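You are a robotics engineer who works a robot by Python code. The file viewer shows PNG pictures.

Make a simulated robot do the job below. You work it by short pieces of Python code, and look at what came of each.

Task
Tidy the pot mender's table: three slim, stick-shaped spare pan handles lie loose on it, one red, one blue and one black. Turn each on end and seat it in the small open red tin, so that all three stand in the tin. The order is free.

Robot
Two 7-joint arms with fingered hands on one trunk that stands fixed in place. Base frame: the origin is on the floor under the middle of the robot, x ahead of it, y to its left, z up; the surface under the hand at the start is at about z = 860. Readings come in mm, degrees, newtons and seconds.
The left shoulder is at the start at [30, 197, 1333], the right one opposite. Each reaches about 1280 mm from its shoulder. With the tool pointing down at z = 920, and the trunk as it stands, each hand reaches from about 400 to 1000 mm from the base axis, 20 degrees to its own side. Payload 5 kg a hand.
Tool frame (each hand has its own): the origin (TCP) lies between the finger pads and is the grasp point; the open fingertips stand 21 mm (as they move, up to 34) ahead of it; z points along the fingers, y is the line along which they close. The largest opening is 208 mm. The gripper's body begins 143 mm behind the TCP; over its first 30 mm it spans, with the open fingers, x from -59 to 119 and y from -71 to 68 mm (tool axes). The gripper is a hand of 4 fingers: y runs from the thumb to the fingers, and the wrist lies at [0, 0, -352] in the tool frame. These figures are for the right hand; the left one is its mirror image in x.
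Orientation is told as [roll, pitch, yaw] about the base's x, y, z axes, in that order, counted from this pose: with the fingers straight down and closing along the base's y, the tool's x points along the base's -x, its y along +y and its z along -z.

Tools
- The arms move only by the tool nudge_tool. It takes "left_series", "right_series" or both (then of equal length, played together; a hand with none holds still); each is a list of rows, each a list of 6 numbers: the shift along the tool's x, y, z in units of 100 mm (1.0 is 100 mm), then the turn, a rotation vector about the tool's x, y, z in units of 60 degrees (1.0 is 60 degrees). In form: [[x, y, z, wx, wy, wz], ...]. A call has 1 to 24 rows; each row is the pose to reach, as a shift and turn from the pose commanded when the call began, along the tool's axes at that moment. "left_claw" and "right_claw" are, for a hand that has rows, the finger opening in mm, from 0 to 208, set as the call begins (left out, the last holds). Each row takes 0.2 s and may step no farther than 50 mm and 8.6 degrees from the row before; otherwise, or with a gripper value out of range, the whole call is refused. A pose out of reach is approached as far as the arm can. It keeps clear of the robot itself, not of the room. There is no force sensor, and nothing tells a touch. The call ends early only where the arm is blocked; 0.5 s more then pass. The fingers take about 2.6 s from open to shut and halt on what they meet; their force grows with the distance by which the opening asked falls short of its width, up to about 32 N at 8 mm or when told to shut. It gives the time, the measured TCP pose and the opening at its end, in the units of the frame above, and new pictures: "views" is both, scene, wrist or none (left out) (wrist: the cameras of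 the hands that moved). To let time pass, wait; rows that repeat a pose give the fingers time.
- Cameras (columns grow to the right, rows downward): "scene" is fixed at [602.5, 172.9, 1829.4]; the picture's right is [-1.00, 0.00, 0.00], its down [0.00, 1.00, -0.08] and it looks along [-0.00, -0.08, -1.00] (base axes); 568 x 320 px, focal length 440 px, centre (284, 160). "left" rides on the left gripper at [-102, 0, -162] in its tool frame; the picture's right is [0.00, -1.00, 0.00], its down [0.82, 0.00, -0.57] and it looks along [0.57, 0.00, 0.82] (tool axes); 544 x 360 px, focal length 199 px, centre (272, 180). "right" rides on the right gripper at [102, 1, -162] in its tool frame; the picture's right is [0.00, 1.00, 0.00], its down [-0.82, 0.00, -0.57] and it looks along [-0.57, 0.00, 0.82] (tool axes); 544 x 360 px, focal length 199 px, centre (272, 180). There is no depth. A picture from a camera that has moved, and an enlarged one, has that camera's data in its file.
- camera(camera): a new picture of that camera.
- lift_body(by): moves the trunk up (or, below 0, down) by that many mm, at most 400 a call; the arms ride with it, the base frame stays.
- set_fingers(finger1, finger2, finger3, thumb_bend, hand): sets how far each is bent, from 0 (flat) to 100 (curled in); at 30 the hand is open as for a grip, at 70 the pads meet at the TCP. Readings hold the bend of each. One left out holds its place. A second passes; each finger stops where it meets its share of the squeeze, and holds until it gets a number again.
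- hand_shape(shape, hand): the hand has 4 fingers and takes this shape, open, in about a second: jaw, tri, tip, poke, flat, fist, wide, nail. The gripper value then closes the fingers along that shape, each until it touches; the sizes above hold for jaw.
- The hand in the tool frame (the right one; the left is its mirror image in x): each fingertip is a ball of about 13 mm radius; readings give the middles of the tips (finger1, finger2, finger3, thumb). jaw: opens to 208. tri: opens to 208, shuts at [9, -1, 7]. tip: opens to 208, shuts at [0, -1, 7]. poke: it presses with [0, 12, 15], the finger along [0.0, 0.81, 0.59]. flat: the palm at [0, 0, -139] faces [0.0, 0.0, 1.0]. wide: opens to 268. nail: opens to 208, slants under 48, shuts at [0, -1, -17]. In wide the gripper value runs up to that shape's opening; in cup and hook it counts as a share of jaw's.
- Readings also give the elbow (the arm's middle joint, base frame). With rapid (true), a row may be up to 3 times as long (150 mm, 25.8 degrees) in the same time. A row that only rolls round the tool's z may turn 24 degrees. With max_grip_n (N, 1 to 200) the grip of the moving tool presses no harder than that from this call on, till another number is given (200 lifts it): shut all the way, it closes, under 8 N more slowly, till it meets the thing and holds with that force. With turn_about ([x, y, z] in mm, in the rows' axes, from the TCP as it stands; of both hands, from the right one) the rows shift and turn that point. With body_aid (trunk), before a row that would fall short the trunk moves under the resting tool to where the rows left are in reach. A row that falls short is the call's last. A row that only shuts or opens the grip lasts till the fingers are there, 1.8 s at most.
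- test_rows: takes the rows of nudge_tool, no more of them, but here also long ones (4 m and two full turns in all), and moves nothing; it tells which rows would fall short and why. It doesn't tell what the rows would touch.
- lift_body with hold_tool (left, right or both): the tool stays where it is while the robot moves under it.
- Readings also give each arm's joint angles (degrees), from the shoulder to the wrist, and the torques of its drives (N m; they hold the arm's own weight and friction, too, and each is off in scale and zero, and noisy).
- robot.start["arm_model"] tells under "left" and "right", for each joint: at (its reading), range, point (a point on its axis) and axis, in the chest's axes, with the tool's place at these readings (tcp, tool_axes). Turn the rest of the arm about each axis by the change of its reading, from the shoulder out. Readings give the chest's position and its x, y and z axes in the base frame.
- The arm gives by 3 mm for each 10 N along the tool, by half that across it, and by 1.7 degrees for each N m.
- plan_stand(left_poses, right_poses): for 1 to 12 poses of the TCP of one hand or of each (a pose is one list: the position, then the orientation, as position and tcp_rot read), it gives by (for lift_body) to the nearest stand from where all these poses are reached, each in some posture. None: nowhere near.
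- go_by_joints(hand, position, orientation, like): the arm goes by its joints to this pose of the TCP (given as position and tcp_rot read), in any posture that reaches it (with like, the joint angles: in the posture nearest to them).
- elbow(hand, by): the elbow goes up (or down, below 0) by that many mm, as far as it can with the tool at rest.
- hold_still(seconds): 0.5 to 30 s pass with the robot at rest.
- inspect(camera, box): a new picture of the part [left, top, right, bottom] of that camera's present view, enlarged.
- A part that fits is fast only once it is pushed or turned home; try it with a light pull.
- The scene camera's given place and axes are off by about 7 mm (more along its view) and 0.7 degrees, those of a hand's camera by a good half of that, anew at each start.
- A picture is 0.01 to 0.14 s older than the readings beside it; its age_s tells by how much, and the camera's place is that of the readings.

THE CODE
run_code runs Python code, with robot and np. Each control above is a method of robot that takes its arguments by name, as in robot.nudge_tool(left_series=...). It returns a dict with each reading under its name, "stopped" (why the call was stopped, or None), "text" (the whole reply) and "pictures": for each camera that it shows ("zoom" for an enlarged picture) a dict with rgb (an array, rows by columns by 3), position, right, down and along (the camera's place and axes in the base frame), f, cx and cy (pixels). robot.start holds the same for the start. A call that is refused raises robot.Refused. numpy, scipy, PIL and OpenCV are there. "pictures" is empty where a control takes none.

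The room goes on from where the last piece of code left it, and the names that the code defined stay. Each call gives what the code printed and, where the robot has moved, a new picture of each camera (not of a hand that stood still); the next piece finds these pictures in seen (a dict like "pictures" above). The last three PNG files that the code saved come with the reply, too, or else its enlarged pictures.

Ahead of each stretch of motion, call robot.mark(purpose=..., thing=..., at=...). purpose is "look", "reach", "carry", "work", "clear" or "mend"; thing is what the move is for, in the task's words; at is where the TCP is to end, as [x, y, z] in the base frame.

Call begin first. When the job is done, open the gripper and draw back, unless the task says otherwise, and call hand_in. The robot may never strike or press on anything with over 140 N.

Request:
begin()

```text
The code runs in /workdir/runs/start0.
t: 0.0
left_position: [662.7, 410.3, 1162.8]
left_tcp_rot: [-0.1, 0.0, 0.0]
left_width: 207.5
left_shape: jaw
left_bend: [30.0, 30.0, 30.0, 30.0]
left_fingertips: [[-37.0, 116.7, 8.5], [0.8, 117.4, 7.9], [37.0, 117.3, 8.1], [-0.6, -119.9, 6.0]]
left_joint angles: [5.4, 24.0, -9.0, 94.6, -18.7, 58.1, 86.0]
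left_joint torques: [-11.27, -47.45, 6.54, -11.22, 0.22, -0.08, -0.23]
left_elbow: [262.3, 367.0, 1716.1]
right_position: [732.0, -176.4, 1074.6]
right_tcp_rot: [0.0, 0.1, 0.0]
right_width: 207.8
right_shape: jaw
right_bend: [30.0, 30.0, 30.0, 30.0]
right_fingertips: [[37.0, 116.2, 9.5], [-0.3, 115.9, 9.2], [-37.5, 115.9, 9.2], [0.8, -118.8, 5.8]]
right_joint angles: [-14.8, 40.2, -15.4, 91.7, -13.2, 50.7, -78.6]
right_joint torques: [-19.12, -55.44, 5.41, -22.89, -0.12, -0.1, 0.06]
right_elbow: [361.6, -242.6, 1676.4]
trunk travel left (down, up): [-185.0, 305.0]
chest position: [5.7, 1.4, 1331.4]
chest axes: [[1.0, 0.0, -0.0042], [0.0, 1.0, -0.0009], [0.0042, 0.0009, 1.0]]
at 0 s; pictures: scene, right, left
```

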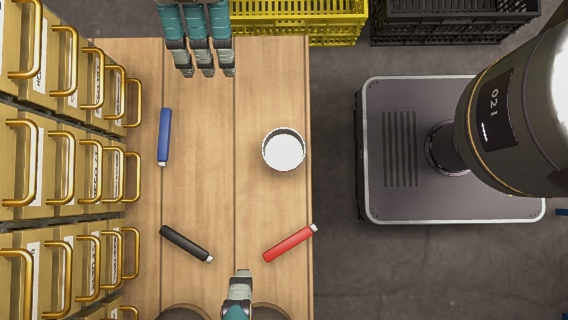

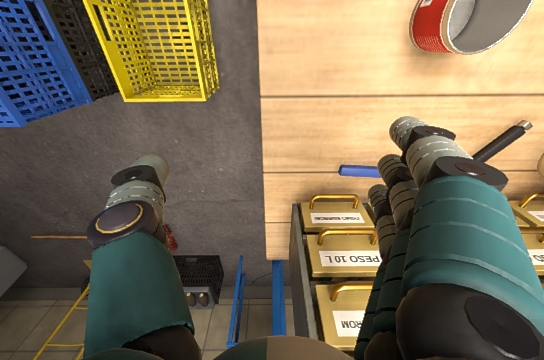

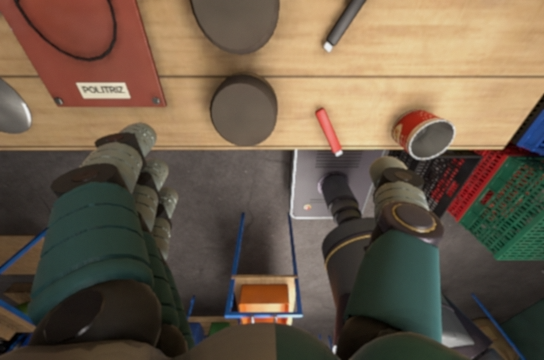

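```python
import numpy as np, json
from PIL import Image
s=robot.start
print(s.keys())
print(json.dumps(s['arm_model'],default=lambda o:o.tolist() if hasattr(o,'tolist') else str(o)))
for k,p in s['pictures'].items():
    print(k,{a:(b if a!='rgb' else b.shape) for a,b in p.items()})
Z={}
for n,b in dict(tin=[244,115,324,185],red=[250,210,330,275],black=[145,210,225,275]).items():
    r=robot.inspect(camera='scene',box=b)
    Z[n]=r['pictures']['zoom']
    print(n,{a:(b if a!='rgb' else b.shape) for a,b in Z[n].items()})
```

```text
dict_keys(['stopped', 'text', 't', 'left_position', 'left_tcp_rot', 'left_width', 'left_shape', 'left_bend', 'left_fingertips', 'left_joint angles', 'left_joint torques', 'left_elbow', 'right_position', 'right_tcp_rot', 'right_width', 'right_shape', 'right_bend', 'right_fingertips', 'right_joint angles', 'right_joint torques', 'right_elbow', 'trunk travel left (down, up)', 'chest position', 'chest axes', 'pictures', 'arm_model'])
{"left": {"at": [5.36, 24.03, -8.98, 94.58, -18.7, 58.07, 86.0], "range": [[-129.0, 129.0], [-84.0, 118.0], [-147.0, 147.0], [2.0, 147.0], [-164.0, 164.0], [-115.0, 115.0], [-172.0, 172.0]], "point": [[25.1, 134.8, -165.3], [24.4, 195.7, 2.0], [82.1, 245.6, 123.6], [254.9, 366.0, 387.5], [395.4, 389.7, 348.5], [650.8, 407.6, 191.6], [651.3, 407.7, 121.6]], "axis": [[-0.0039, 0.3421, 0.9397], [-0.092, 0.9356, -0.3409], [-0.402, -0.3482, -0.8469], [-0.2332, 0.9333, -0.273], [-0.8506, -0.0596, 0.5225], [-0.0698, 0.9976, 0.0003], [-0.0075, -0.0009, 1.0]], "slides": [false, false, false, false, false, false, false], "tcp": [653.4, 407.9, -160.6], "tool_axes": [[-1.0, 0.0, -0.0075], [0.0, 1.0, 0.0009], [0.0075, 0.0009, -1.0]]}, "right": {"at": [-14.84, 40.22, -15.38, 91.72, -13.19, 50.68, -78.62], "range": [[-129.0, 129.0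], [-84.0, 118.0], [-147.0, 147.0], [2.0, 147.0], [-164.0, 164.0], [-115.0, 115.0], [-172.0, 172.0]], "point": [[25.1, -136.9, -165.5], [24.4, -198.1, 1.6], [113.5, -213.4, 113.1], [355.2, -242.8, 347.1], [490.8, -225.6, 291.0], [720.0, -179.5, 102.5], [720.5, -179.4, 32.5]], "axis": [[0.0039, 0.3437, -0.9391], [-0.2576, 0.9077, 0.3312], [0.621, -0.1071, 0.7765], [-0.052, 0.9828, 0.1771], [0.7631, 0.1535, -0.6278], [-0.1976, 0.9803, -0.0005], [0.0075, 0.001, -1.0]], "slides": [false, false, false, false, false, false, false], "tcp": [722.6, -179.1, -249.7], "tool_axes": [[-1.0, -0.0002, -0.0075], [-0.0002, 1.0, 0.001], [0.0075, 0.001, -1.0]]}}
scene {'position': array([ 602.5,  172.9, 1829.4]), 'right': array([-1.    ,  0.0047,  0.    ]), 'down': array([ 0.0047,  0.9964, -0.0845]), 'along': array([-4.000e-04, -8.450e-02, -9.964e-01]), 'f': 439.6, 'cx': 284.0, 'cy': 160.0, 'age_s': 0.055, 'rgb': (320, 568, 3)}
right {'position': array([ 628.9, -176.8, 1235.5]), 'right': array([ 5.3e-03,  1.0e+00, -3.0e-04]), 'down': array([ 0.8208, -0.0042,  0.5712]), 'along': array([ 0.5712, -0.0033, -0.8208]), 'f': 199.4, 'cx': 272.0, 'cy': 180.0, 'age_s': 0.027, 'rgb': (360, 544, 3)}
left {'position': array([ 765.8,  409.8, 1323.7]), 'right': array([ 5.7e-03, -1.0e+00,  7.0e-04]), 'down': array([-0.8189, -0.0043,  0.5739]), 'along': array([-0.5739, -0.0039, -0.8189]), 'f': 199.4, 'cx': 272.0, 'cy': 180.0, 'age_s': 0.032, 'rgb': (360, 544, 3)}
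tin {'position': array([ 602.5,  172.9, 1829.4]), 'right': array([-1.    ,  0.0047,  0.    ]), 'down': array([ 0.0047,  0.9964, -0.0845]), 'along': array([-4.000e-04, -8.450e-02, -9.964e-01]), 'f': 2009.6, 'cx': 284.0, 'cy': 205.7, 'age_s': 0.055, 'rgb': (320, 568, 3)}
red {'position': array([ 602.5,  172.9, 1829.4]), 'right': array([-1.    ,  0.0047,  0.    ]), 'down': array([ 0.0047,  0.9964, -0.0845]), 'along': array([-4.000e-04, -8.450e-02, -9.964e-01]), 'f': 2164.2, 'cx': 254.5, 'cy': -246.2, 'age_s': 0.055, 'rgb': (320, 568, 3)}
black {'position': array([ 602.5,  172.9, 1829.4]), 'right': array([-1.    ,  0.0047,  0.    ]), 'down': array([ 0.0047,  0.9964, -0.0845]), 'along': array([-4.000e-04, -8.450e-02, -9.964e-01]), 'f': 2164.2, 'cx': 771.4, 'cy': -246.2, 'age_s': 0.055, 'rgb': (320, 568, 3)}
at 0 s; pictures: 002_zoom.png, 003_zoom.png, 004_zoom.png
```

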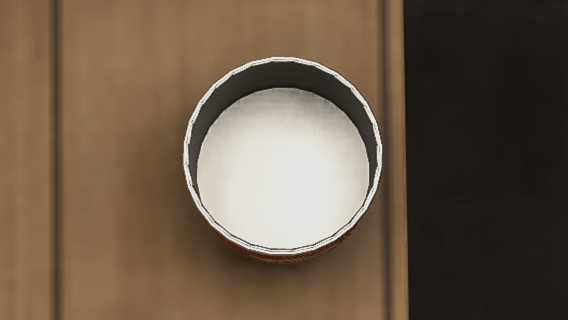

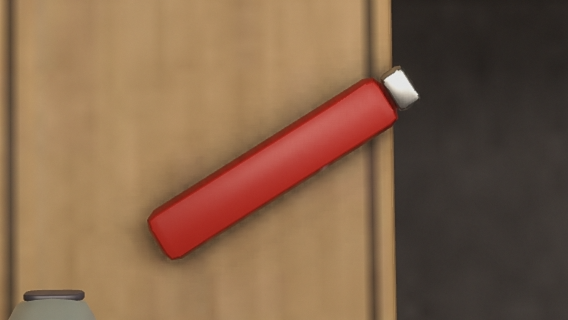

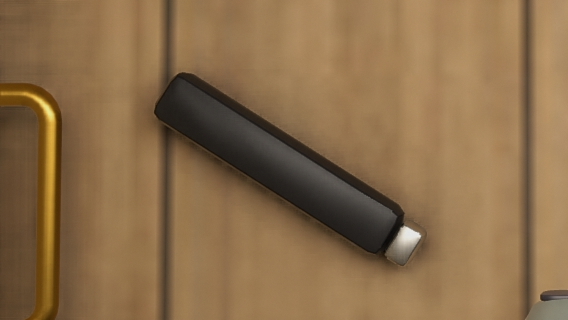

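```python
for n,c,b in [('blue','scene',[120,100,210,175]),('ltin','left',[380,95,480,170]),('rtin','right',[395,0,544,85])]:
    r=robot.inspect(camera=c,box=b)
    Z[n]=r['pictures']['zoom']
    print(n,{a:(b if a!='rgb' else b.shape) for a,b in Z[n].items()})
```

```text
blue {'position': array([ 602.5,  172.9, 1829.4]), 'right': array([-1.    ,  0.0047,  0.    ]), 'down': array([ 0.0047,  0.9964, -0.0845]), 'along': array([-4.000e-04, -8.450e-02, -9.964e-01]), 'f': 1875.6, 'cx': 791.7, 'cy': 256.0, 'age_s': 0.055, 'rgb': (320, 568, 3)}
ltin {'position': array([ 765.8,  409.8, 1323.7]), 'right': array([ 5.7e-03, -1.0e+00,  7.0e-04]), 'down': array([-0.8189, -0.0043,  0.5739]), 'along': array([-0.5739, -0.0039, -0.8189]), 'f': 957.0, 'cx': -486.4, 'cy': 408.0, 'age_s': 0.032, 'rgb': (360, 544, 3)}
rtin {'position': array([ 628.9, -176.8, 1235.5]), 'right': array([ 5.3e-03,  1.0e+00, -3.0e-04]), 'down': array([ 0.8208, -0.0042,  0.5712]), 'along': array([ 0.5712, -0.0033, -0.8208]), 'f': 727.9, 'cx': -449.1, 'cy': 657.2, 'age_s': 0.027, 'rgb': (360, 544, 3)}
at 0 s; pictures: 005_zoom.png, 006_zoom.png, 007_zoom.png
```

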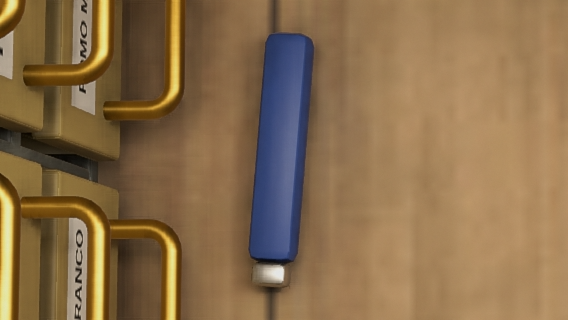

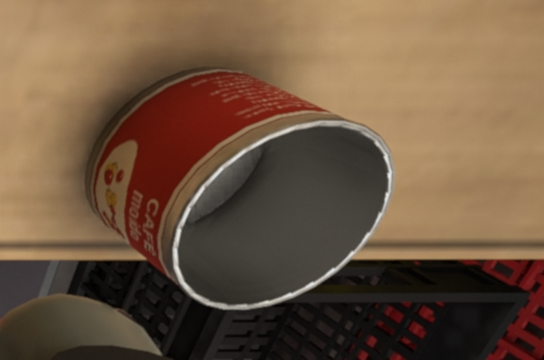

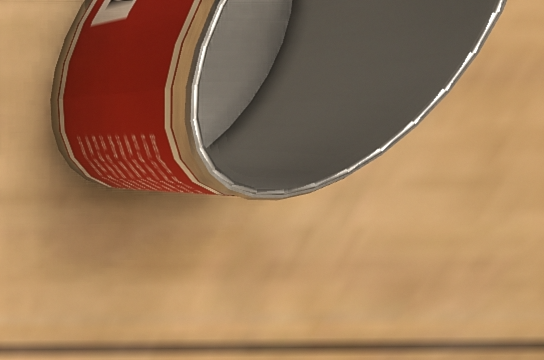

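```python
for n,c,b in [('lred','left',[285,98,375,163]),('lblack','left',[300,0,390,60]),('rblue','right',[320,140,410,200])]:
    r=robot.inspect(camera=c,box=b)
    Z[n]=r['pictures']['zoom']
    print(n,{a:(b if a!='rgb' else b.shape) for a,b in Z[n].items()})
```

```text
lred {'position': array([ 765.8,  409.8, 1323.7]), 'right': array([ 5.7e-03, -1.0e+00,  7.0e-04]), 'down': array([-0.8189, -0.0043,  0.5739]), 'along': array([-0.5739, -0.0039, -0.8189]), 'f': 1104.3, 'cx': -49.2, 'cy': 454.2, 'age_s': 0.032, 'rgb': (360, 544, 3)}
lblack {'position': array([ 765.8,  409.8, 1323.7]), 'right': array([ 5.7e-03, -1.0e+00,  7.0e-04]), 'down': array([-0.8189, -0.0043,  0.5739]), 'along': array([-0.5739, -0.0039, -0.8189]), 'f': 1196.3, 'cx': -166.0, 'cy': 1080.0, 'age_s': 0.032, 'rgb': (360, 544, 3)}
rblue {'position': array([ 628.9, -176.8, 1235.5]), 'right': array([ 5.3e-03,  1.0e+00, -3.0e-04]), 'down': array([ 0.8208, -0.0042,  0.5712]), 'along': array([ 0.5712, -0.0033, -0.8208]), 'f': 1196.3, 'cx': -286.0, 'cy': 240.0, 'age_s': 0.027, 'rgb': (360, 544, 3)}
at 0 s; pictures: 008_zoom.png, 009_zoom.png, 010_zoom.png
```

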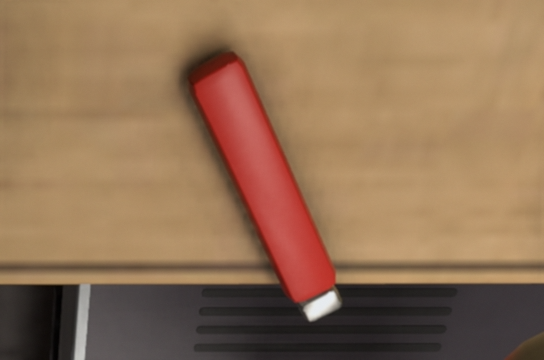

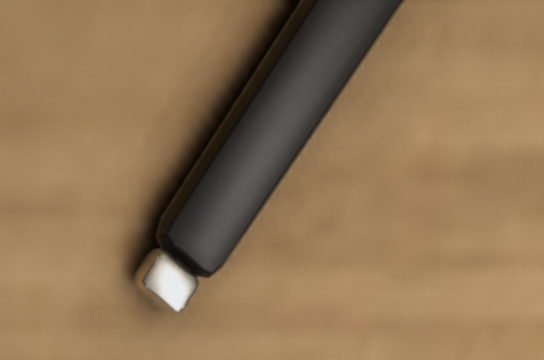

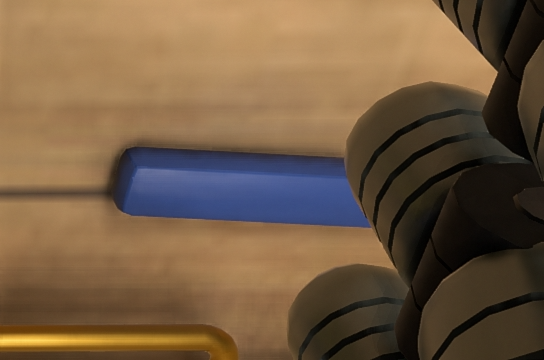

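```python
def ray(p,u,v):
    d=np.array(p['along'])+np.array(p['right'])*(u-p['cx'])/p['f']+np.array(p['down'])*(v-p['cy'])/p['f']
    return np.array(p['position'],float),d/np.linalg.norm(d)
def onz(p,u,v,z):
    o,d=ray(p,u,v); return o+d*(z-o[2])/d[2]
def tri(*obs):
    A=np.zeros((3,3));b=np.zeros(3)
    rs=[ray(*o) for o in obs]
    for o,d in rs:
        M=np.eye(3)-np.outer(d,d);A+=M;b+=M@o
    x=np.linalg.solve(A,b)
    return x.round(1),[round(float(np.linalg.norm(np.cross(x-o,d))),1) for o,d in rs]
def proj(p,X):
    d=np.array(X)-p['position']; z=d@p['along']
    return np.array([p['cx']+p['f']*(d@p['right'])/z,p['cy']+p['f']*(d@p['down'])/z])
np.set_printoptions(suppress=True,precision=1,linewidth=150)
print('red tip',tri((Z['red'],402,88),(Z['lred'],321,305)))
print('red butt',tri((Z['red'],162,238),(Z['lred'],215,70)))
print('black tip',tri((Z['black'],403,245),(Z['lblack'],170,282)))
print('blue butt',tri((Z['blue'],287,36),(Z['rblue'],130,190)))
print('tin rim',tri((Z['tin'],282,155),(Z['ltin'],283,213)))
for z in (860,875):
  print(z)
  for n,pts in dict(red=[(161,240),(385,103),(411,82),(147,220),(174,260),(365,78),(398,120)],black=[(168,95),(393,233),(415,253),(181,73),(154,116),(404,209),(376,253)],blue=[(291,34),(273,260),(270,287),(265,38),(314,42),(249,255),(298,258)]).items():
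    print(n,[onz(Z[n],u,v,z)[:2] for u,v in pts])
for z in (860,900,920,930,940):
    print(z,[onz(Z['tin'],u,v,z)[:2] for u,v in [(183,155),(382,155),(282,57),(282,254)]],[onz(Z['tin'],u,v,z)[:2] for u,v in [(197,175),(369,175),(282,88)]])
```

```text
red tip (array([537.2, 239.9, 877.1]), [1.8, 1.8])
red butt (array([641.8, 303.3, 879.8]), [1.8, 1.8])
black tip (array([758.9, 305.3, 884.2]), [3.0, 3.0])
blue butt (array([865. , -25.4, 864.7]), [0.3, 0.3])
tin rim (array([601.2,  75.5, 937.5]), [1.9, 1.9])
860
red [array([644.4, 305.7]), array([545. , 246.4]), array([533.3, 237.2]), array([650.5, 297. ]), array([638.7, 314.5]), array([553.7, 235.3]), array([539.3, 253.9])]
black [array([870.5, 241.3]), array([770.1, 302.1]), array([760.3, 310.8]), array([864.9, 231.7]), array([876.5, 250.5]), array([765.3, 291.7]), array([777.5, 310.8])]
blue [array([863.9, -27.3]), array([871.1,  91.5]), array([872.4, 105.5]), array([877.5, -25.2]), array([851.8, -23. ]), array([883.6,  88.8]), array([858.2,  90.5])]
875
red [array([643.7, 303.7]), array([545.9, 245.2]), array([534.4, 236.2]), array([649.8, 295.1]), array([638.1, 312.3]), array([554.5, 234.4]), array([540.3, 252.6])]
black [array([866.4, 240.3]), array([767.5, 300.1]), array([757.9, 308.7]), array([860.9, 230.8]), array([872.3, 249.3]), array([762.8, 289.9]), array([774.8, 308.6])]
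blue [array([859.9, -24.2]), array([867. ,  92.8]), array([868.2, 106.6]), array([873.2, -22.2]), array([847.9, -19.9]), array([879.3,  90.1]), array([854.2,  91.8])]
860 [array([651. ,  65.8]), array([554.4,  66.2]), array([602.7,  18. ]), array([603.2, 114.1])] [array([644.2,  75.6]), array([560.8,  75.9]), array([602.8,  33.2])]
900 [array([649. ,  70.2]), array([556.4,  70.6]), array([602.7,  24.4]), array([603.2, 116.5])] [array([642.5,  79.6]), array([562.6,  79.9]), array([602.8,  39. ])]
920 [array([648. ,  72.4]), array([557.4,  72.8]), array([602.7,  27.6]), array([603.1, 117.7])] [array([641.6,  81.6]), array([563.4,  81.9]), array([602.8,  41.9])]
930 [array([647.5,  73.5]), array([557.9,  73.9]), array([602.7,  29.2]), array([603.1, 118.3])] [array([641.2,  82.6]), array([563.8,  82.9]), array([602.8,  43.3])]
940 [array([647. ,  74.6]), array([558.4,  75. ]), array([602.7,  30.8]), array([603.1, 119. ])] [array([640.8,  83.6]), array([564.3,  83.9]), array([602.8,  44.7])]
at 0 s; pictures: none, as the robot has not moved
```

```python
for n,c,b in [('rfing','scene',[140,0,260,85]),('lthumb','scene',[150,250,300,320]),('draw','scene',[0,50,200,220])]:
    r=robot.inspect(camera=c,box=b)
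    Z[n]=r['pictures']['zoom']
    print(n,Z[n]['f'],Z[n]['cx'],Z[n]['cy'])
```

```text
rfing 1655.0 600.2 602.4
lthumb 1664.6 507.4 -285.9
draw 827.5 534.6 207.1
at 0 s; pictures: 011_zoom.png, 012_zoom.png, 013_zoom.png
```

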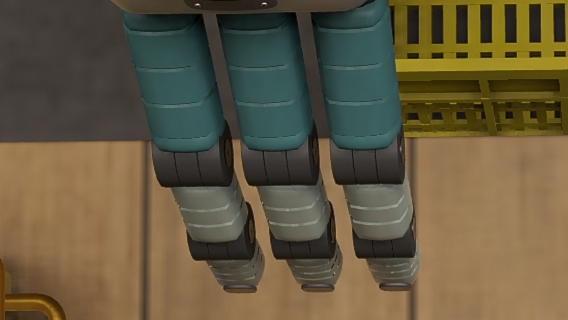

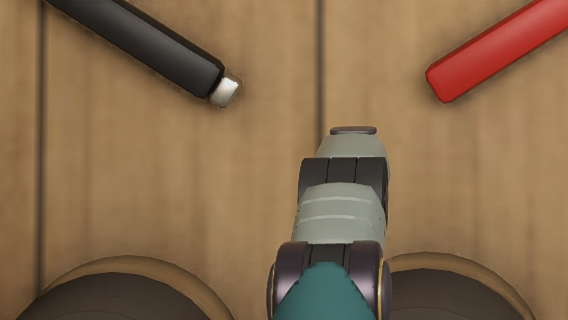

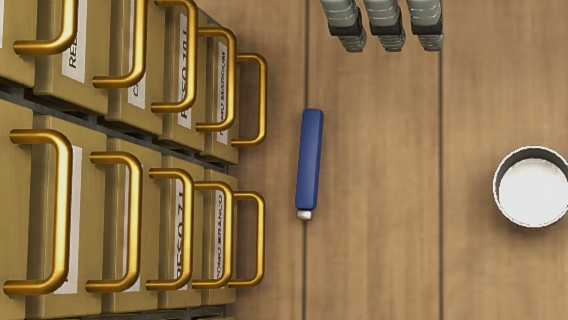

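```python
for n,c,b in [('rdraw','right',[250,155,410,305]),('rblack','right',[454,105,544,175]),('ldisc','left',[150,0,380,160])]:
    r=robot.inspect(camera=c,box=b)
    Z[n]=r['pictures']['zoom']
    print(n,Z[n]['f'],Z[n]['cx'],Z[n]['cy'])
```

```text
rdraw 478.5 132.8 60.0
rblack 1025.4 -854.9 385.7
ldisc 448.6 287.8 405.0
at 0 s; pictures: 014_zoom.png, 015_zoom.png, 016_zoom.png
```

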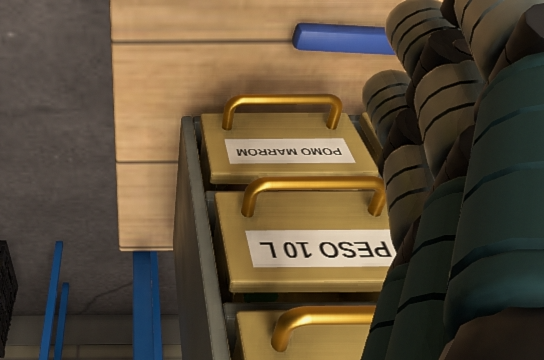

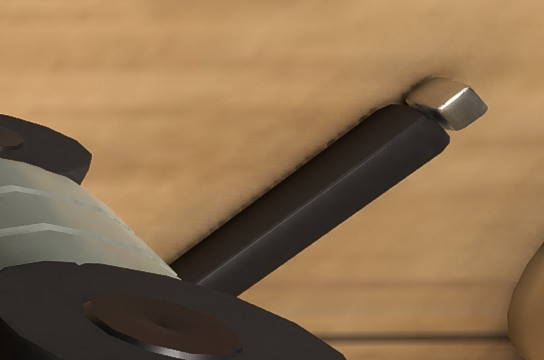

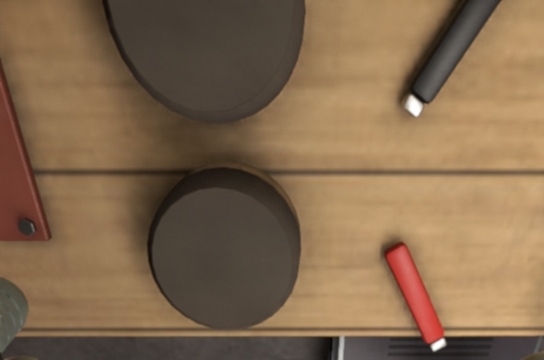

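```python
def supw(p,l1,l2,C,ax):
    out=[]
    ax=np.array(ax,float);ax/=np.linalg.norm(ax); n=np.cross([0,0,1],ax)
    for l in (l1,l2):
        o,d1=ray(p,*l[0]);_,d2=ray(p,*l[1])
        N=np.cross(d1,d2);N/=np.linalg.norm(N)
        if N@n<0:N=-N
        out.append((N@(o-C),np.degrees(np.arcsin(N[2])),np.degrees(np.arcsin(N@ax))))
    return np.array(out).ravel(), abs(out[0][0]-out[1][0]).round(1)
Cb=np.array([817,271,870.]);ab=[-.845,.535,0]
print('black right',supw(Z['rblack'],[(168,265),(375,112)],[(238,296),(445,148)],Cb,ab))
print('black scene',supw(Z['black'],[(190,74),(402,207)],[(156,118),(368,252)],Cb,ab))
print('black left',supw(Z['lblack'],[(300,0),(160,228)],[(403,0),(222,268)],Cb,ab))
Cu=np.array([864,34,870.]);au=[.06,1,0]
print('blue right',supw(Z['rblue'],[(130,147),(345,157)],[(128,215),(367,227)],Cu,au))
print('blue scene',supw(Z['blue'],[(264,42),(249,250)],[(314,44),(298,252)],Cu,au))
Cr=np.array([595,275,870.]);ar=[-.85,-.52,0]
print('red scene',supw(Z['red'],[(152,213),(364,80)],[(180,258),(396,123)],Cr,ar))
print('red left',supw(Z['lred'],[(192,92),(288,295)],[(243,62),(336,275)],Cr,ar))
# drawer pulls: right-hand end root, corner
print('pull1 root',tri((Z['draw'],238,57),(Z['rdraw'],226,127)))
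print('pull1 corner',tri((Z['draw'],261,60),(Z['rdraw'],233,101)))
print('pull1 root b',tri((Z['draw'],233,143),(Z['rdraw'],333,127)))
print('pull2 root',tri((Z['draw'],199,31),(Z['rdraw'],247,213)))
print('pull2 corner',tri((Z['draw'],229,36),(Z['rdraw'],255,187)))
print('pull3 root',tri((Z['draw'],158,2),(Z['rdraw'],278,346)))
print('black tip',tri((Z['black'],406,243),(Z['lblack'],170,282),(Z['rblack'],465,108)))
from scipy.spatial.transform import Rotation as Rot
R0=np.diag([-1.,1,-1])
def Rof(rpy): return Rot.from_euler('xyz',rpy,degrees=True).as_matrix()@R0
def rpyof(R): return Rot.from_matrix(R@R0.T).as_euler('xyz',degrees=True)
for h,zn in (('right','rfing'),('left','lthumb')):
    R=Rof(s[h+'_tcp_rot'])
    for t in s[h+'_fingertips']:
        X=np.array(s[h+'_position'])+R@np.array(t); print(h,X,proj(Z[zn],X))
```

```text
black right (array([ 17.3, -51. ,   0.1,  -6.5, -53.3,  -0.4]), np.float64(23.8))
black scene (array([ 11.6, -10.9,  -0.5, -11.9, -12.3,  -0.4]), np.float64(23.5))
black left (array([-8.4, 10.6, -1.8, 15.7, 13.3, -0.4]), np.float64(24.1))
blue right (array([ 14.1, -29.4,  -0.1, -10.7, -32.6,   0.2]), np.float64(24.8))
blue scene (array([-13.4, -16.4,  -0.4,  11.2, -15. ,  -0. ]), np.float64(24.6))
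red scene (array([ 12.5,  -4.7,  -0.1, -10.5,  -6. ,   0.1]), np.float64(23.0))
red left (array([-12.5,   1.7,   0.1,   9.8,   4.6,   0.2]), np.float64(22.3))
pull1 root (array([947.5, -85.6, 888.5]), [3.2, 3.2])
pull1 corner (array([921.4, -82. , 882.5]), [1.4, 1.4])
pull1 root b (array([948.8,  17. , 889.8]), [1.2, 1.2])
pull2 root (array([951.2, -85.1, 987.8]), [1.5, 1.5])
pull2 corner (array([921.9, -81.4, 985. ]), [2.7, 2.7])
pull3 root (array([ 949.3,  -83.9, 1088.6]), [3.7, 3.7])
black tip (array([760. , 303.8, 871.8]), [2.5, 4.0, 2.0])
right [ 695.   -60.2 1065.2] [401.9 248.1]
right [ 732.3  -60.5 1065.4] [322.8 247.6]
right [ 769.5  -60.5 1065.3] [244.  248.1]
right [ 731.2 -295.2 1068.8] [ 328.5 -231. ]
left [ 699.7  527.  1154.1] [260.  776.5]
left [ 661.9  527.7 1154.7] [357.8 778.8]
left [ 625.7  527.6 1154.5] [451.6 777.8]
left [ 663.3  290.4 1157. ] [355.5 153.4]
at 0 s; pictures: none, as the robot has not moved
```

```python
import cv2
from scipy.optimize import least_squares
from scipy.ndimage import map_coordinates, gaussian_filter
def save(img,name,sc=1):
    im=Image.fromarray(np.ascontiguousarray(img))
    if sc!=1: im=im.resize((int(im.width*sc),int(im.height*sc)),Image.LANCZOS)
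    im.save(name)
def zoom(cam,box):
    return robot.inspect(camera=cam,box=[int(b) for b in box])['pictures']['zoom']
Z['disc']=zoom('scene',[140,270,310,320])
Z['rtab']=zoom('right',[240,0,420,120])
Z['ltab']=zoom('left',[400,30,544,170])
```

```text
at 0 s; pictures: 017_zoom.png, 018_zoom.png, 019_zoom.png
```

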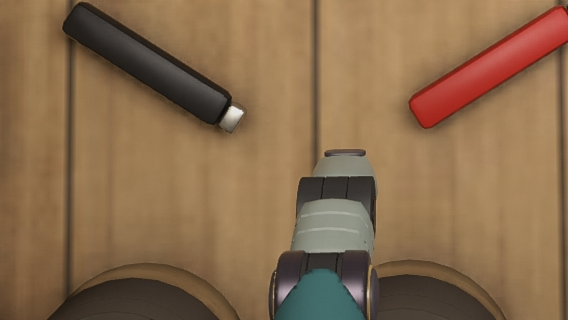

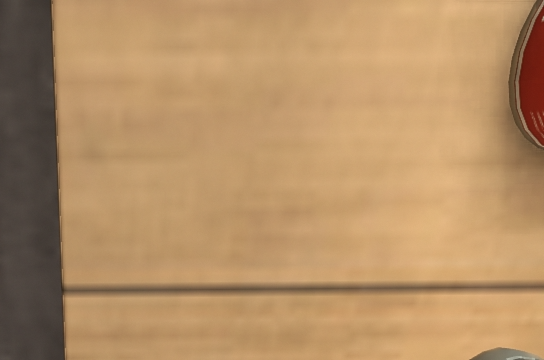

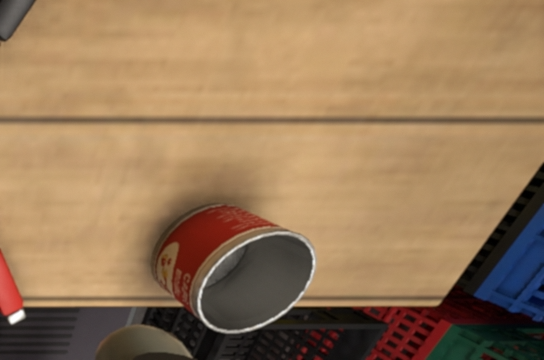

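```python
CAM={'tin':'scene','red':'scene','black':'scene','blue':'scene','rfing':'scene','lthumb':'scene','draw':'scene','disc':'scene',
     'ltin':'left','lred':'left','lblack':'left','ldisc':'left','ltab':'left','rtin':'right','rblue':'right','rdraw':'right','rblack':'right','rtab':'right'}
def adj(p,c):
    # c: 3 shifts, 3 turns (deg) in the camera's own axes
    B=np.array([p['right'],p['down'],p['along']],float).T
    B2=B@Rot.from_rotvec(np.radians(c[3:6])).as_matrix()
    q=dict(p); q['position']=np.array(p['position'])+B@c[:3]; q['right'],q['down'],q['along']=B2.T
    return q
def ridge(p,C,r,angs,half=9,sign=1):
    g=gaussian_filter(p['rgb'].astype(float).min(2),1.2); out=[]
    for a in np.radians(angs):
        f=lambda a:proj(p,C+r*np.array([np.cos(a),np.sin(a),0]))
        x=f(a);t=f(a+.01)-x;n=np.array([-t[1],t[0]])/np.linalg.norm(t)
        ss=np.arange(-half,half,.25);P=x+ss[:,None]*n
        if (P<2).any() or (P[:,0]>g.shape[1]-2).any() or (P[:,1]>g.shape[0]-2).any(): continue
        v=map_coordinates(g,[P[:,1]-.5,P[:,0]-.5],order=1)*sign
        out.append(P[v.argmax()])
    return np.array(out)
rim={}
rim['tin']=np.array([(185,156),(379.5,158),(282,59.5),(282,252),(213,87),(351,88),(213,224),(351,224)],float)
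rim['ltin']=np.array([(175,252),(200,187),(250,143),(320,121),(372,135),(391,180),(365,243),(310,289),(243,306),(195,293)],float)
rim['rtin']=np.array([(218,8),(198,70),(196,125),(215,172),(270,194),(340,174),(410,126),(470,55),(498,10)],float)
base={'ltin':[(87,190),(110,130),(160,88),(200,70)],'rtin':[(52,100),(60,48),(75,8),(61,150),(83,177)],'tin':[(282,262),(240,252),(325,252)]}
lines={'g1':{'rtab':[(70,290),(540,286)],'ltab':[(5,120),(500,121)],'tin':[(57,10),(57,310)],'red':[(11,10),(11,270)],'black':[(527,10),(527,300)],'ldisc':[(40,173),(540,171)]},
'g2':{'rblue':[(5,192),(100,191)],'rdraw':[(115,42),(290,40)],'blue':[(274,5),(273,310)],'black':[(168,10),(164,310)],'rblack':[(340,338),(500,336)]},
'end':{'rtab':[(53,5),(65,350)],'rdraw':[(110,10),(119,245)],'ltab':[(540,172),(442,303)],'rfing':[(10,142),(150,141),(560,137)]},
'near':{'ltab':[(30,306),(435,304)],'tin':[(404,10),(408,310)],'red':[(391,10),(396,310)],'lred':[(5,284),(540,283)]}}
pts={'redtip':{'red':(402,88),'lred':(321,305)},'redbutt':{'red':(162,238),'lred':(216,74)},
'blacktip':{'black':(406,243),'lblack':(170,282),'rblack':(465,108)},'bluebutt':{'blue':(287,38),'rblue':(135,194)},
'p1':{'draw':(238,57),'rdraw':(226,127)},'p1b':{'draw':(233,143),'rdraw':(333,127)},'p2':{'draw':(199,31),'rdraw':(247,213)},'p1c':{'draw':(261,60),'rdraw':(233,101)},'p2c':{'draw':(229,36),'rdraw':(255,187)}}
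pn=list(pts)
x0=np.r_[np.zeros(18),860,0,712,871,-185,541,602,75,937,43.5,44,np.concatenate([tri(*[(Z[n],*uv) for n,uv in pts[k].items()])[0] for k in pn])]
def unpack(x):
    cc=dict(scene=x[:6],left=x[6:12],right=x[12:18]); return cc,{n:adj(Z[n],cc[CAM[n]]) for n in CAM}
def res(x):
    cc,Q=unpack(x); zt,yaw,g1,g2,en,ne,cx,cy,zr,rr,rb=x[18:29]; r=[]
    r+=list(cc['scene']/[4,4,7,.45,.45,.45])+list(cc['left']/[2.3,2.3,3,.25,.25,.25])+list(cc['right']/[2.3,2.3,3,.25,.25,.25])+[(zt-860)/3,(rb-rr-.8)/.7]
    c,sn=np.cos(np.radians(yaw)),np.sin(np.radians(yaw))
    for k,val in zip(('g1','g2','end','near'),(g1,g2,en,ne)):
        for n,L in lines[k].items():
            for uv in L:
                X=onz(Q[n],*uv,zt); r.append(((-sn*(X[0]-700)+c*X[1] if k=='end' else c*X[0]+sn*X[1])-val)/(1.5 if k in('end','near') else .8))
    for n,L in rim.items():
        for uv in L: X=onz(Q[n],*uv,zr); r.append((np.hypot(X[0]-cx,X[1]-cy)-rr)/.8)
    for n,L in base.items():
        for uv in L: X=onz(Q[n],*uv,zt+1); r.append((np.hypot(X[0]-cx,X[1]-cy)-rb)/1.2)
    for i,k in enumerate(pn):
        X=x[29+3*i:32+3*i]
        for n,uv in pts[k].items():
            o,d=ray(Q[n],*uv); r+=list(np.cross(X-o,d)/1.5)
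    for X,n,uv in [((695,-60.2,1065.2),'rfing',(396,257)),((732.3,-60.5,1065.4),'rfing',(317,257)),((769.5,-60.5,1065.3),'rfing',(238,257)),((663.3,290.4,1157),'lthumb',(354,162))]:
        r+=list((proj(Q[n],X)-uv)/[3,7])
    return np.array(r)
sol=least_squares(res,x0); x=sol.x; cc,Q=unpack(x)
np.set_printoptions(precision=2)
print(cc); print('zt,yaw,g1,g2,end,near,cx,cy,zr,rr,rb',x[18:29]); print(np.sqrt(np.diag(np.linalg.inv(sol.jac.T@sol.jac)))[18:29]); print('rms',np.sqrt(np.mean(sol.fun**2)))
for i,k in enumerate(pn): print(k,x[29+3*i:32+3*i])
zt=x[18]
for n,P in dict(red=[(160,240),(382,100),(412,82)],black=[(168,95),(391,230),(417,251)],blue=[(290,34),(273,260),(271,287)]).items():
    print(n,[onz(Q[n],u,v,zt+11)[:2] for u,v in P])
for z in (860,880,900,920,940):
  print(z,'left',[onz(Q['ldisc'],u,v,z)[:2] for u,v in [(152,250),(300,250),(225,186),(225,326),(225,122),(303,20),(108,5)]],'scene',[onz(Q['disc'],u,v,z)[:2] for u,v in [(412,275),(412,260),(138,278),(138,263)]])
```

```text
{'scene': array([ 0.79, -1.04,  0.09,  0.17,  0.1 ,  0.2 ]), 'left': array([ 1.43, -0.68, -5.66,  0.18,  0.09,  0.14]), 'right': array([ 1.28, -0.4 ,  3.04, -0.07,  0.27,  0.01])}
zt,yaw,g1,g2,end,near,cx,cy,zr,rr,rb [ 859.56    0.22  710.    869.44 -195.25  541.57  599.98   71.04  939.13   43.26   43.41]
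[2.32 0.14 1.1  1.43 1.96 1.41 1.07 1.33 1.98 0.24 0.46]
rms 0.586783858232684
redtip [536.17 235.28 871.85]
redbutt [641.37 298.94 874.22]
blacktip [760.66 300.39 874.41]
bluebutt [858.31 -26.46 878.45]
p1 [939.25 -86.48 899.09]
p1b [941.71  14.14 898.65]
p2 [944.23 -86.33 994.1 ]
p1c [913.38 -83.01 893.86]
p2c [915.12 -82.72 991.63]
red [array([642.58, 300.13]), array([544.93, 240.51]), array([531.65, 232.8 ])]
black [array([865.42, 235.62]), array([767.26, 294.76]), array([755.87, 303.87])]
blue [array([858.67, -30.05]), array([865.62,  87.48]), array([866.43, 101.35])]
860 left [array([636.83, 545.22]), array([637.38, 393.71]), array([696.72, 466.04]), array([552.6, 476.9]), array([748.12, 462.17]), array([817.13, 394.95]), array([825.35, 547.94])] scene [array([646.68, 402.66]), array([646.64, 393.23]), array([822.96, 403.  ]), array([823.07, 393.58])]
880 left [array([642.51, 539.37]), array([643.03, 394.34]), array([699.84, 463.57]), array([561.88, 473.97]), array([749.04, 459.87]), array([815.1 , 395.52]), array([822.97, 541.98])] scene [array([645.76, 397.89]), array([645.72, 388.66]), array([818.39, 398.23]), array([818.51, 389.  ])]
900 left [array([648.18, 533.52]), array([648.68, 394.97]), array([702.96, 461.11]), array([571.15, 471.04]), array([749.96, 457.57]), array([813.07, 396.1 ]), array([820.59, 536.02])] scene [array([644.83, 393.13]), array([644.79, 384.1 ]), array([813.83, 393.46]), array([813.94, 384.43])]
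920 left [array([653.86, 527.67]), array([654.33, 395.6 ]), array([706.07, 458.65]), array([580.43, 468.11]), array([750.88, 455.27]), array([811.04, 396.67]), array([818.2 , 530.05])] scene [array([643.9 , 388.37]), array([643.86, 379.53]), array([809.27, 388.69]), array([809.37, 379.85])]
940 left [array([659.53, 521.83]), array([659.98, 396.22]), array([709.19, 456.18]), array([589.7 , 465.19]), array([751.8 , 452.97]), array([809.01, 397.25]), array([815.82, 524.09])] scene [array([642.97, 383.61]), array([642.93, 374.96]), array([804.7 , 383.92]), array([804.8 , 375.28])]
at 0 s; pictures: none, as the robot has not moved
```

```python
from scipy.spatial.transform import Slerp
from scipy.interpolate import CubicSpline, PchipInterpolator
AM=s['arm_model']
state={'r':s}
def fk(h,q,r=None,allp=False):
    r=r or state['r']; m=AM[h]; R=np.eye(3); t=np.zeros(3); P=[]
    for a,p,qq,q0 in zip(m['axis'],m['point'],q,m['at']):
        a=np.array(a)/np.linalg.norm(a); p=np.array(p); P.append(R@p+t)
        Rj=Rot.from_rotvec(a*np.radians(qq-q0)).as_matrix()
        t=t+R@(p-Rj@p); R=R@Rj
    C=np.array(r['chest axes']).T; c=np.array(r['chest position'])
    T=np.array(m['tool_axes']).T
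    pos=c+C@(R@np.array(m['tcp'])+t); RR=C@R@T
    return (pos,RR,[c+C@p for p in P]) if allp else (pos,RR)
def ik(h,p,R,q0,w=.02):
    lim=np.array(AM[h]['range']); q0=np.clip(q0,lim[:,0]+.5,lim[:,1]-.5)
    def f(q):
        pp,RR=fk(h,q); return np.r_[pp-p,np.degrees(Rot.from_matrix(RR@R.T).as_rotvec())*5,w*(q-q0)]
    so=least_squares(f,q0,bounds=(lim[:,0],lim[:,1])); return so.x,np.linalg.norm(so.fun[:6])
print(fk('right',s['right_joint angles'],allp=True))
def unit(v): v=np.array(v,float); return v/np.linalg.norm(v)
def Rz(a): return Rot.from_euler('z',a,degrees=True).as_matrix()
def Ry(a): return Rot.from_euler('y',a,degrees=True).as_matrix()
def Rx(a): return Rot.from_euler('x',a,degrees=True).as_matrix()
def toolR(yaw,pitch): # pitch about the tool's y: + turns the fingers toward the tool's +x
    return Rz(yaw)@R0@Ry(pitch)
cmd={h:(np.array(s[h+'_position'],float),Rof(s[h+'_tcp_rot'])) for h in('left','right')}
def rows_of(h,poses):
    p0,Rc=cmd[h]
    return [[float(v) for v in np.r_[Rc.T@(p-p0)/100,np.degrees(Rot.from_matrix(Rc.T@R).as_rotvec())/60]] for p,R in poses]
def steps(h,poses):
    P=[cmd[h]]+list(poses)
    return max(np.linalg.norm(a[0]-b[0]) for a,b in zip(P,P[1:])),max(np.degrees(Rot.from_matrix(a[1].T@b[1]).magnitude()) for a,b in zip(P,P[1:]))
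def resample(fun,dmax=40,amax=8,n=None,ease=.5):
    # fun(u)->(p,R), u in 0..1 ; rows spaced by path cost with gentle start and end
    U=np.linspace(0,1,401); F=[fun(u) for u in U]
    c=np.r_[0,np.cumsum([max(np.linalg.norm(a[0]-b[0])/dmax,np.degrees(Rot.from_matrix(a[1].T@b[1]).magnitude())/amax) for a,b in zip(F,F[1:])])]
    if n is None: n=max(2,int(np.ceil(c[-1]+2*(1-ease))))
    w=np.ones(n); 
    if n>2: w[0]=w[-1]=ease
    tt=np.cumsum(w)/w.sum()*c[-1]
    return [fun(u) for u in np.interp(tt,c,U)]
def simq(h,poses,q=None):
    q=np.array(state['r'][h+'_joint angles']) if q is None else q
    for i,(p,R) in enumerate(poses):
        q,e=ik(h,p,R,q)
        if i%4==3 or i==len(poses)-1 or e>2: print(i,p.round(),q.round(),round(e,1),'elbow',fk(h,q,allp=True)[2][3].round())
    return q
# red: right hand, pinch near the metal end
TIN=np.array([600,71.,860]); 
butt=np.array([642.6,300.1,0]); e=unit([531.65-642.6,232.8-300.1,0]); g=butt+103*e+[0,0,875]
yaw=np.degrees(np.arctan2(-e[1],-e[0])); Rg=toolR(yaw,-22); print(g,yaw,Rg)
pre=g-7*Rg[:,2]-70*Rg[:,2]
p0=cmd['right'][0]
def f(u):
    P=[p0,p0+[-70,170,0],pre-60*Rg[:,2]+[20,-60,0],pre]
    return ((1-u)**3*P[0]+3*u*(1-u)**2*P[1]+3*u*u*(1-u)*P[2]+u**3*P[3],toolR(yaw*u,-22*u))
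path=resample(f); q=simq('right',path)
print(robot.test_rows(right_series=rows_of('right',path))['text'])
for az in (25,40,60):
  for pit in (-100,-124):
    pl=[(pre+(np.array([590,60,1080])-pre)*u,toolR(yaw+(az-180-yaw)*u,-22+(pit+22+ (0))*u if False else -22+((-22+90+ (12 if pit==-100 else -12))+22)*u)) for u in np.linspace(0,1,16)[1:]]
    print(az,pit,pl[-1][1][:,2],pl[-1][1][:,0]); simq('right',pl,q)
```

```text
(array([ 727.38, -178.77, 1078.98]), array([[-1.,  0.,  0.],
       [ 0.,  1., -0.],
       [-0., -0., -1.]]), [array([  30.1 , -135.65, 1165.92]), array([  30.11, -196.7 , 1333.08]), array([ 119.65, -211.98, 1444.22]), array([ 362.3 , -241.39, 1677.25]), array([ 497.7 , -224.4 , 1620.61]), array([ 726.23, -178.74, 1431.19]), array([ 726.44, -178.72, 1361.19])])
[554.53 246.68 875.  ] 31.240143201074446 [[-0.79 -0.52  0.32]
 [-0.48  0.86  0.19]
 [-0.37  0.   -0.93]]
3 [ 676.  -60. 1064.] [-25.  39. -15. 104. -17.  39. -71.] 0.0 elbow [ 334. -192. 1705.]
7 [ 605.   65. 1031.] [-40.  41. -17. 115. -21.  24. -61.] 0.0 elbow [ 305. -113. 1718.]
11 [541. 187. 976.] [-56.  51. -22. 121. -23.   7. -54.] 0.0 elbow [ 266.    9. 1697.]
13 [530. 232. 946.] [-61.  57. -24. 121. -23.  -2. -54.] 0.0 elbow [ 252.   61. 1672.]
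every row is in reach
right fingertips at the last pose, as now bent (base frame): [[442.0, 313.0, 925.0], [471.0, 331.0, 939.0], [500.0, 349.0, 952.0], [592.0, 129.0, 942.0]]
25 -100 [ 0.89  0.42 -0.17] [0.16 0.07 0.98]
3 [546. 186. 982.] [-45.  55. -17.  99.   2.  41. -39.] 0.0 elbow [ 334.   -9. 1655.]
7 [ 562.  140. 1018.] [-21.  47. -10. 106.  31.  41. -32.] 0.0 elbow [ 385. -175. 1656.]
11 [ 578.   94. 1053.] [   1.   40.   -2.  137.  122.   42. -100.] 0.0 elbow [ 373. -316. 1647.]
13 [ 586.   71. 1071.] [  -6.   53.   -6.  147.  152.   82. -114.] 8.8 elbow [ 438. -246. 1582.]
14 [ 590.   60. 1080.] [  -0.   65.    6.  147.  164.  103. -124.] 13.3 elbow [ 482. -248. 1487.]
25 -124 [ 0.75  0.35 -0.56] [0.51 0.24 0.83]
3 [546. 186. 982.] [-51.  55. -21. 103.   0.  35. -35.] 0.0 elbow [ 302.   16. 1667.]
7 [ 562.  140. 1018.] [-36.  47. -19. 107.  24.  38. -20.] 0.0 elbow [ 346. -103. 1683.]
11 [ 578.   94. 1053.] [ 20.  39.  34. 133.  45.  -9. -17.] 0.0 elbow [ 347. -399. 1632.]
14 [ 590.   60. 1080.] [ 21.  50.  43. 147.  23. -63.  30.] 15.1 elbow [ 403. -397. 1559.]
40 -100 [ 0.75  0.63 -0.17] [0.13 0.11 0.98]
3 [546. 186. 982.] [-44.  55. -16.  99.   0.  41. -41.] 0.0 elbow [ 336.  -12. 1654.]
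7 [ 562.  140. 1018.] [-22.  49. -10. 101.  27.  47. -35.] 0.0 elbow [ 395. -165. 1644.]
11 [ 578.   94. 1053.] [ 10.  41.   6. 129.  93.  35. -83.] 0.0 elbow [ 374. -363. 1625.]
14 [ 590.   60. 1080.] [  13.   56.    6.  146.  141.   81. -125.] 0.0 elbow [ 441. -360. 1521.]
40 -124 [ 0.64  0.53 -0.56] [0.43 0.36 0.83]
3 [546. 186. 982.] [-51.  55. -20. 104.  -1.  35. -37.] 0.0 elbow [ 305.   12. 1668.]
7 [ 562.  140. 1018.] [-34.  48. -18. 104.  21.  42. -25.] 0.0 elbow [ 354. -102. 1675.]
11 [ 578.   94. 1053.] [ -2.  35.   6. 127.  67.  15. -45.] 0.0 elbow [ 338. -309. 1684.]
14 [ 590.   60. 1080.] [-25.  37. -18. 147. 156.  51. -99.] 0.0 elbow [ 325. -205. 1712.]
60 -100 [ 0.49  0.85 -0.17] [0.09 0.15 0.98]
3 [546. 186. 982.] [-44.  55. -14.  99.  -2.  42. -45.] 0.0 elbow [ 339.  -15. 1652.]
7 [ 562.  140. 1018.] [-22.  52. -10.  96.  22.  54. -39.] 0.0 elbow [ 407. -150. 1628.]
11 [ 578.   94. 1053.] [  8.  44.   3. 116.  62.  43. -61.] 0.0 elbow [ 393. -347. 1610.]
14 [ 590.   60. 1080.] [  24.   50.    9.  135.  109.   58. -108.] 0.0 elbow [ 393. -434. 1540.]
60 -124 [ 0.41  0.72 -0.56] [0.28 0.48 0.83]
3 [546. 186. 982.] [-49.  54. -18. 104.  -3.  35. -41.] 0.0 elbow [ 309.    6. 1668.]
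7 [ 562.  140. 1018.] [-33.  50. -16. 100.  17.  46. -31.] 0.0 elbow [ 364. -100. 1664.]
11 [ 578.   94. 1053.] [-10.  38.  -6. 117.  49.  32. -38.] 0.0 elbow [ 354. -265. 1681.]
14 [ 590.   60. 1080.] [ -1.  34.  -4. 137. 117.  36. -91.] 0.0 elbow [ 331. -321. 1686.]
at 0 s; pictures: scene
```

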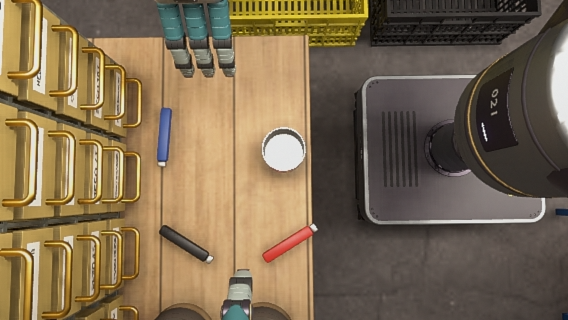

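```python
log=[]
def show(r,h):
    state['r']=r; log.append(r)
    print('t',r['t'],'stopped',r['stopped'])
    for k in ('position','tcp_rot','width','bend','fingertips','joint angles','joint torques','elbow'): print(' ',h,k,r[h+'_'+k])
    p,R=cmd[h]; print('  err',np.array(r[h+'_position'])-p,np.degrees(Rot.from_matrix(Rof(r[h+'_tcp_rot'])@R.T).as_rotvec()),'chest',r['chest position'])
robot.mark(purpose='reach',thing='red pan handle',at=[float(v) for v in g.round()])
r=robot.hand_shape(shape='tip',hand='right'); show(r,'right')
```

```text
t 0.9 stopped None
  right position [732.2, -176.4, 1075.1]
  right tcp_rot [0.0, 0.1, 0.0]
  right width 207.8
  right bend [1.0, 30.0, 1.0, 22.0]
  right fingertips [[37.1, 161.7, -18.6], [-0.3, 115.9, 9.2], [-36.9, 161.9, -18.2], [0.9, -121.0, 6.6]]
  right joint angles [-14.8, 40.2, -15.4, 91.6, -13.2, 50.8, -78.6]
  right joint torques [-19.24, -54.73, 5.23, -23.19, -0.01, 0.01, 0.12]
  right elbow [361.6, -242.6, 1676.4]
  err [0.2 0.  0.5] [0. 0. 0.] chest [5.7, 1.3, 1331.4]
at 1 s; pictures: scene
```

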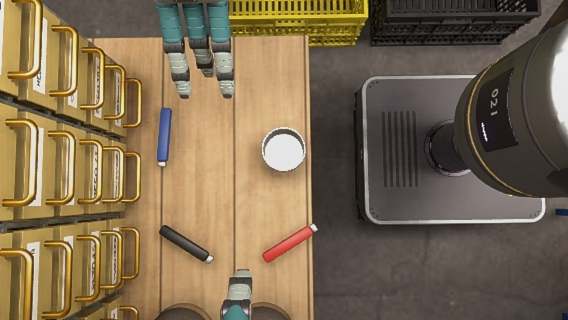

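```python
def bez(P):
    P=[np.array(p,float) for p in P]
    def f(u):
        Qq=P
        while len(Qq)>1: Qq=[a*(1-u)+b*u for a,b in zip(Qq,Qq[1:])]
        return Qq[0]
    return f
def go(h,poses,claw=None,views=None,**kw):
    d,a=steps(h,poses); assert d<=50 and a<=8.6,(d,a)
    k={h+'_series':rows_of(h,poses)}
    if claw is not None: k[h+'_claw']=claw
    if views: k['views']=views
    r=robot.nudge_tool(**k,**kw)
    cmd[h]=(np.array(poses[-1][0],float),poses[-1][1])
    show(r,h); return r
pre=g-75*Rg[:,2]
B=bez([p0,p0+[-70,170,15],pre-100*Rg[:,2]+[10,-30,0],pre])
path=resample(lambda u:(B(u),toolR(yaw*u,-22*u)))
print(len(path),[p.round() for p,_ in path])
r=go('right',path,claw=50)
```

```text
14 [array([ 725., -159., 1076.]), array([ 708., -124., 1077.]), array([ 691.,  -90., 1077.]), array([ 673.,  -57., 1074.]), array([ 654.,  -24., 1071.]), array([ 635.,    9., 1066.]), array([ 616.,   41., 1059.]), array([ 597.,   73., 1050.]), array([ 578.,  105., 1039.]), array([ 561.,  136., 1026.]), array([ 545.,  167., 1009.]), array([533., 196., 988.]), array([528., 222., 961.]), array([531., 232., 945.])]
t 4.9 stopped None
  right position [528.2, 230.1, 943.9]
  right tcp_rot [0.0, -21.9, 31.0]
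  right width 49.6
  right bend [0.0, 60.0, 0.0, 60.0]
  right fingertips [[36.9, 162.6, -18.0], [0.2, 36.9, 9.9], [-36.7, 162.8, -18.1], [0.0, -40.3, 5.1]]
  right joint angles [-61.6, 56.4, -24.8, 121.4, -28.3, -2.4, -47.5]
  right joint torques [-11.81, -48.66, -1.75, -16.42, 0.08, -1.89, 0.21]
  right elbow [244.9, 63.5, 1675.6]
  err [-2.31 -2.01 -0.64] [-0.05  0.09 -0.24] chest [4.5, 1.8, 1331.4]
at 5 s; pictures: scene, right
```

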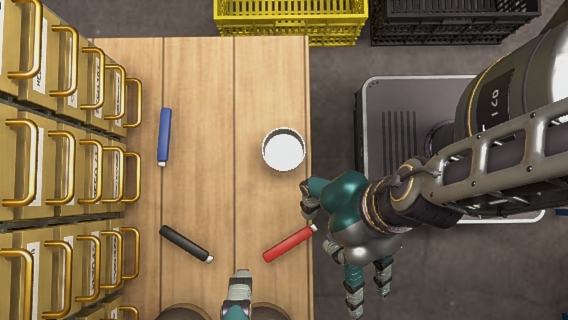

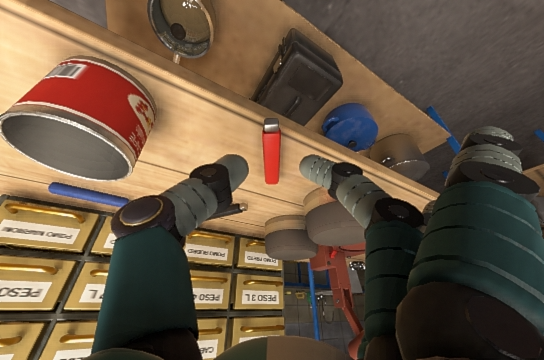

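```python
Z['r2a']=zoom('right',[200,100,350,200])
Z['r2b']=zoom('right',[0,40,210,190])
Z['l2']=zoom('left',[270,80,440,200])
print(Z['r2a']['position'],Z['r2a']['f'],Z['r2a']['cx'],Z['r2a']['cy'])
```

```text
[ 395.5  152.4 1056.4] 717.8 261.2 288.0
at 5 s; pictures: 026_zoom.png, 027_zoom.png, 028_zoom.png
```

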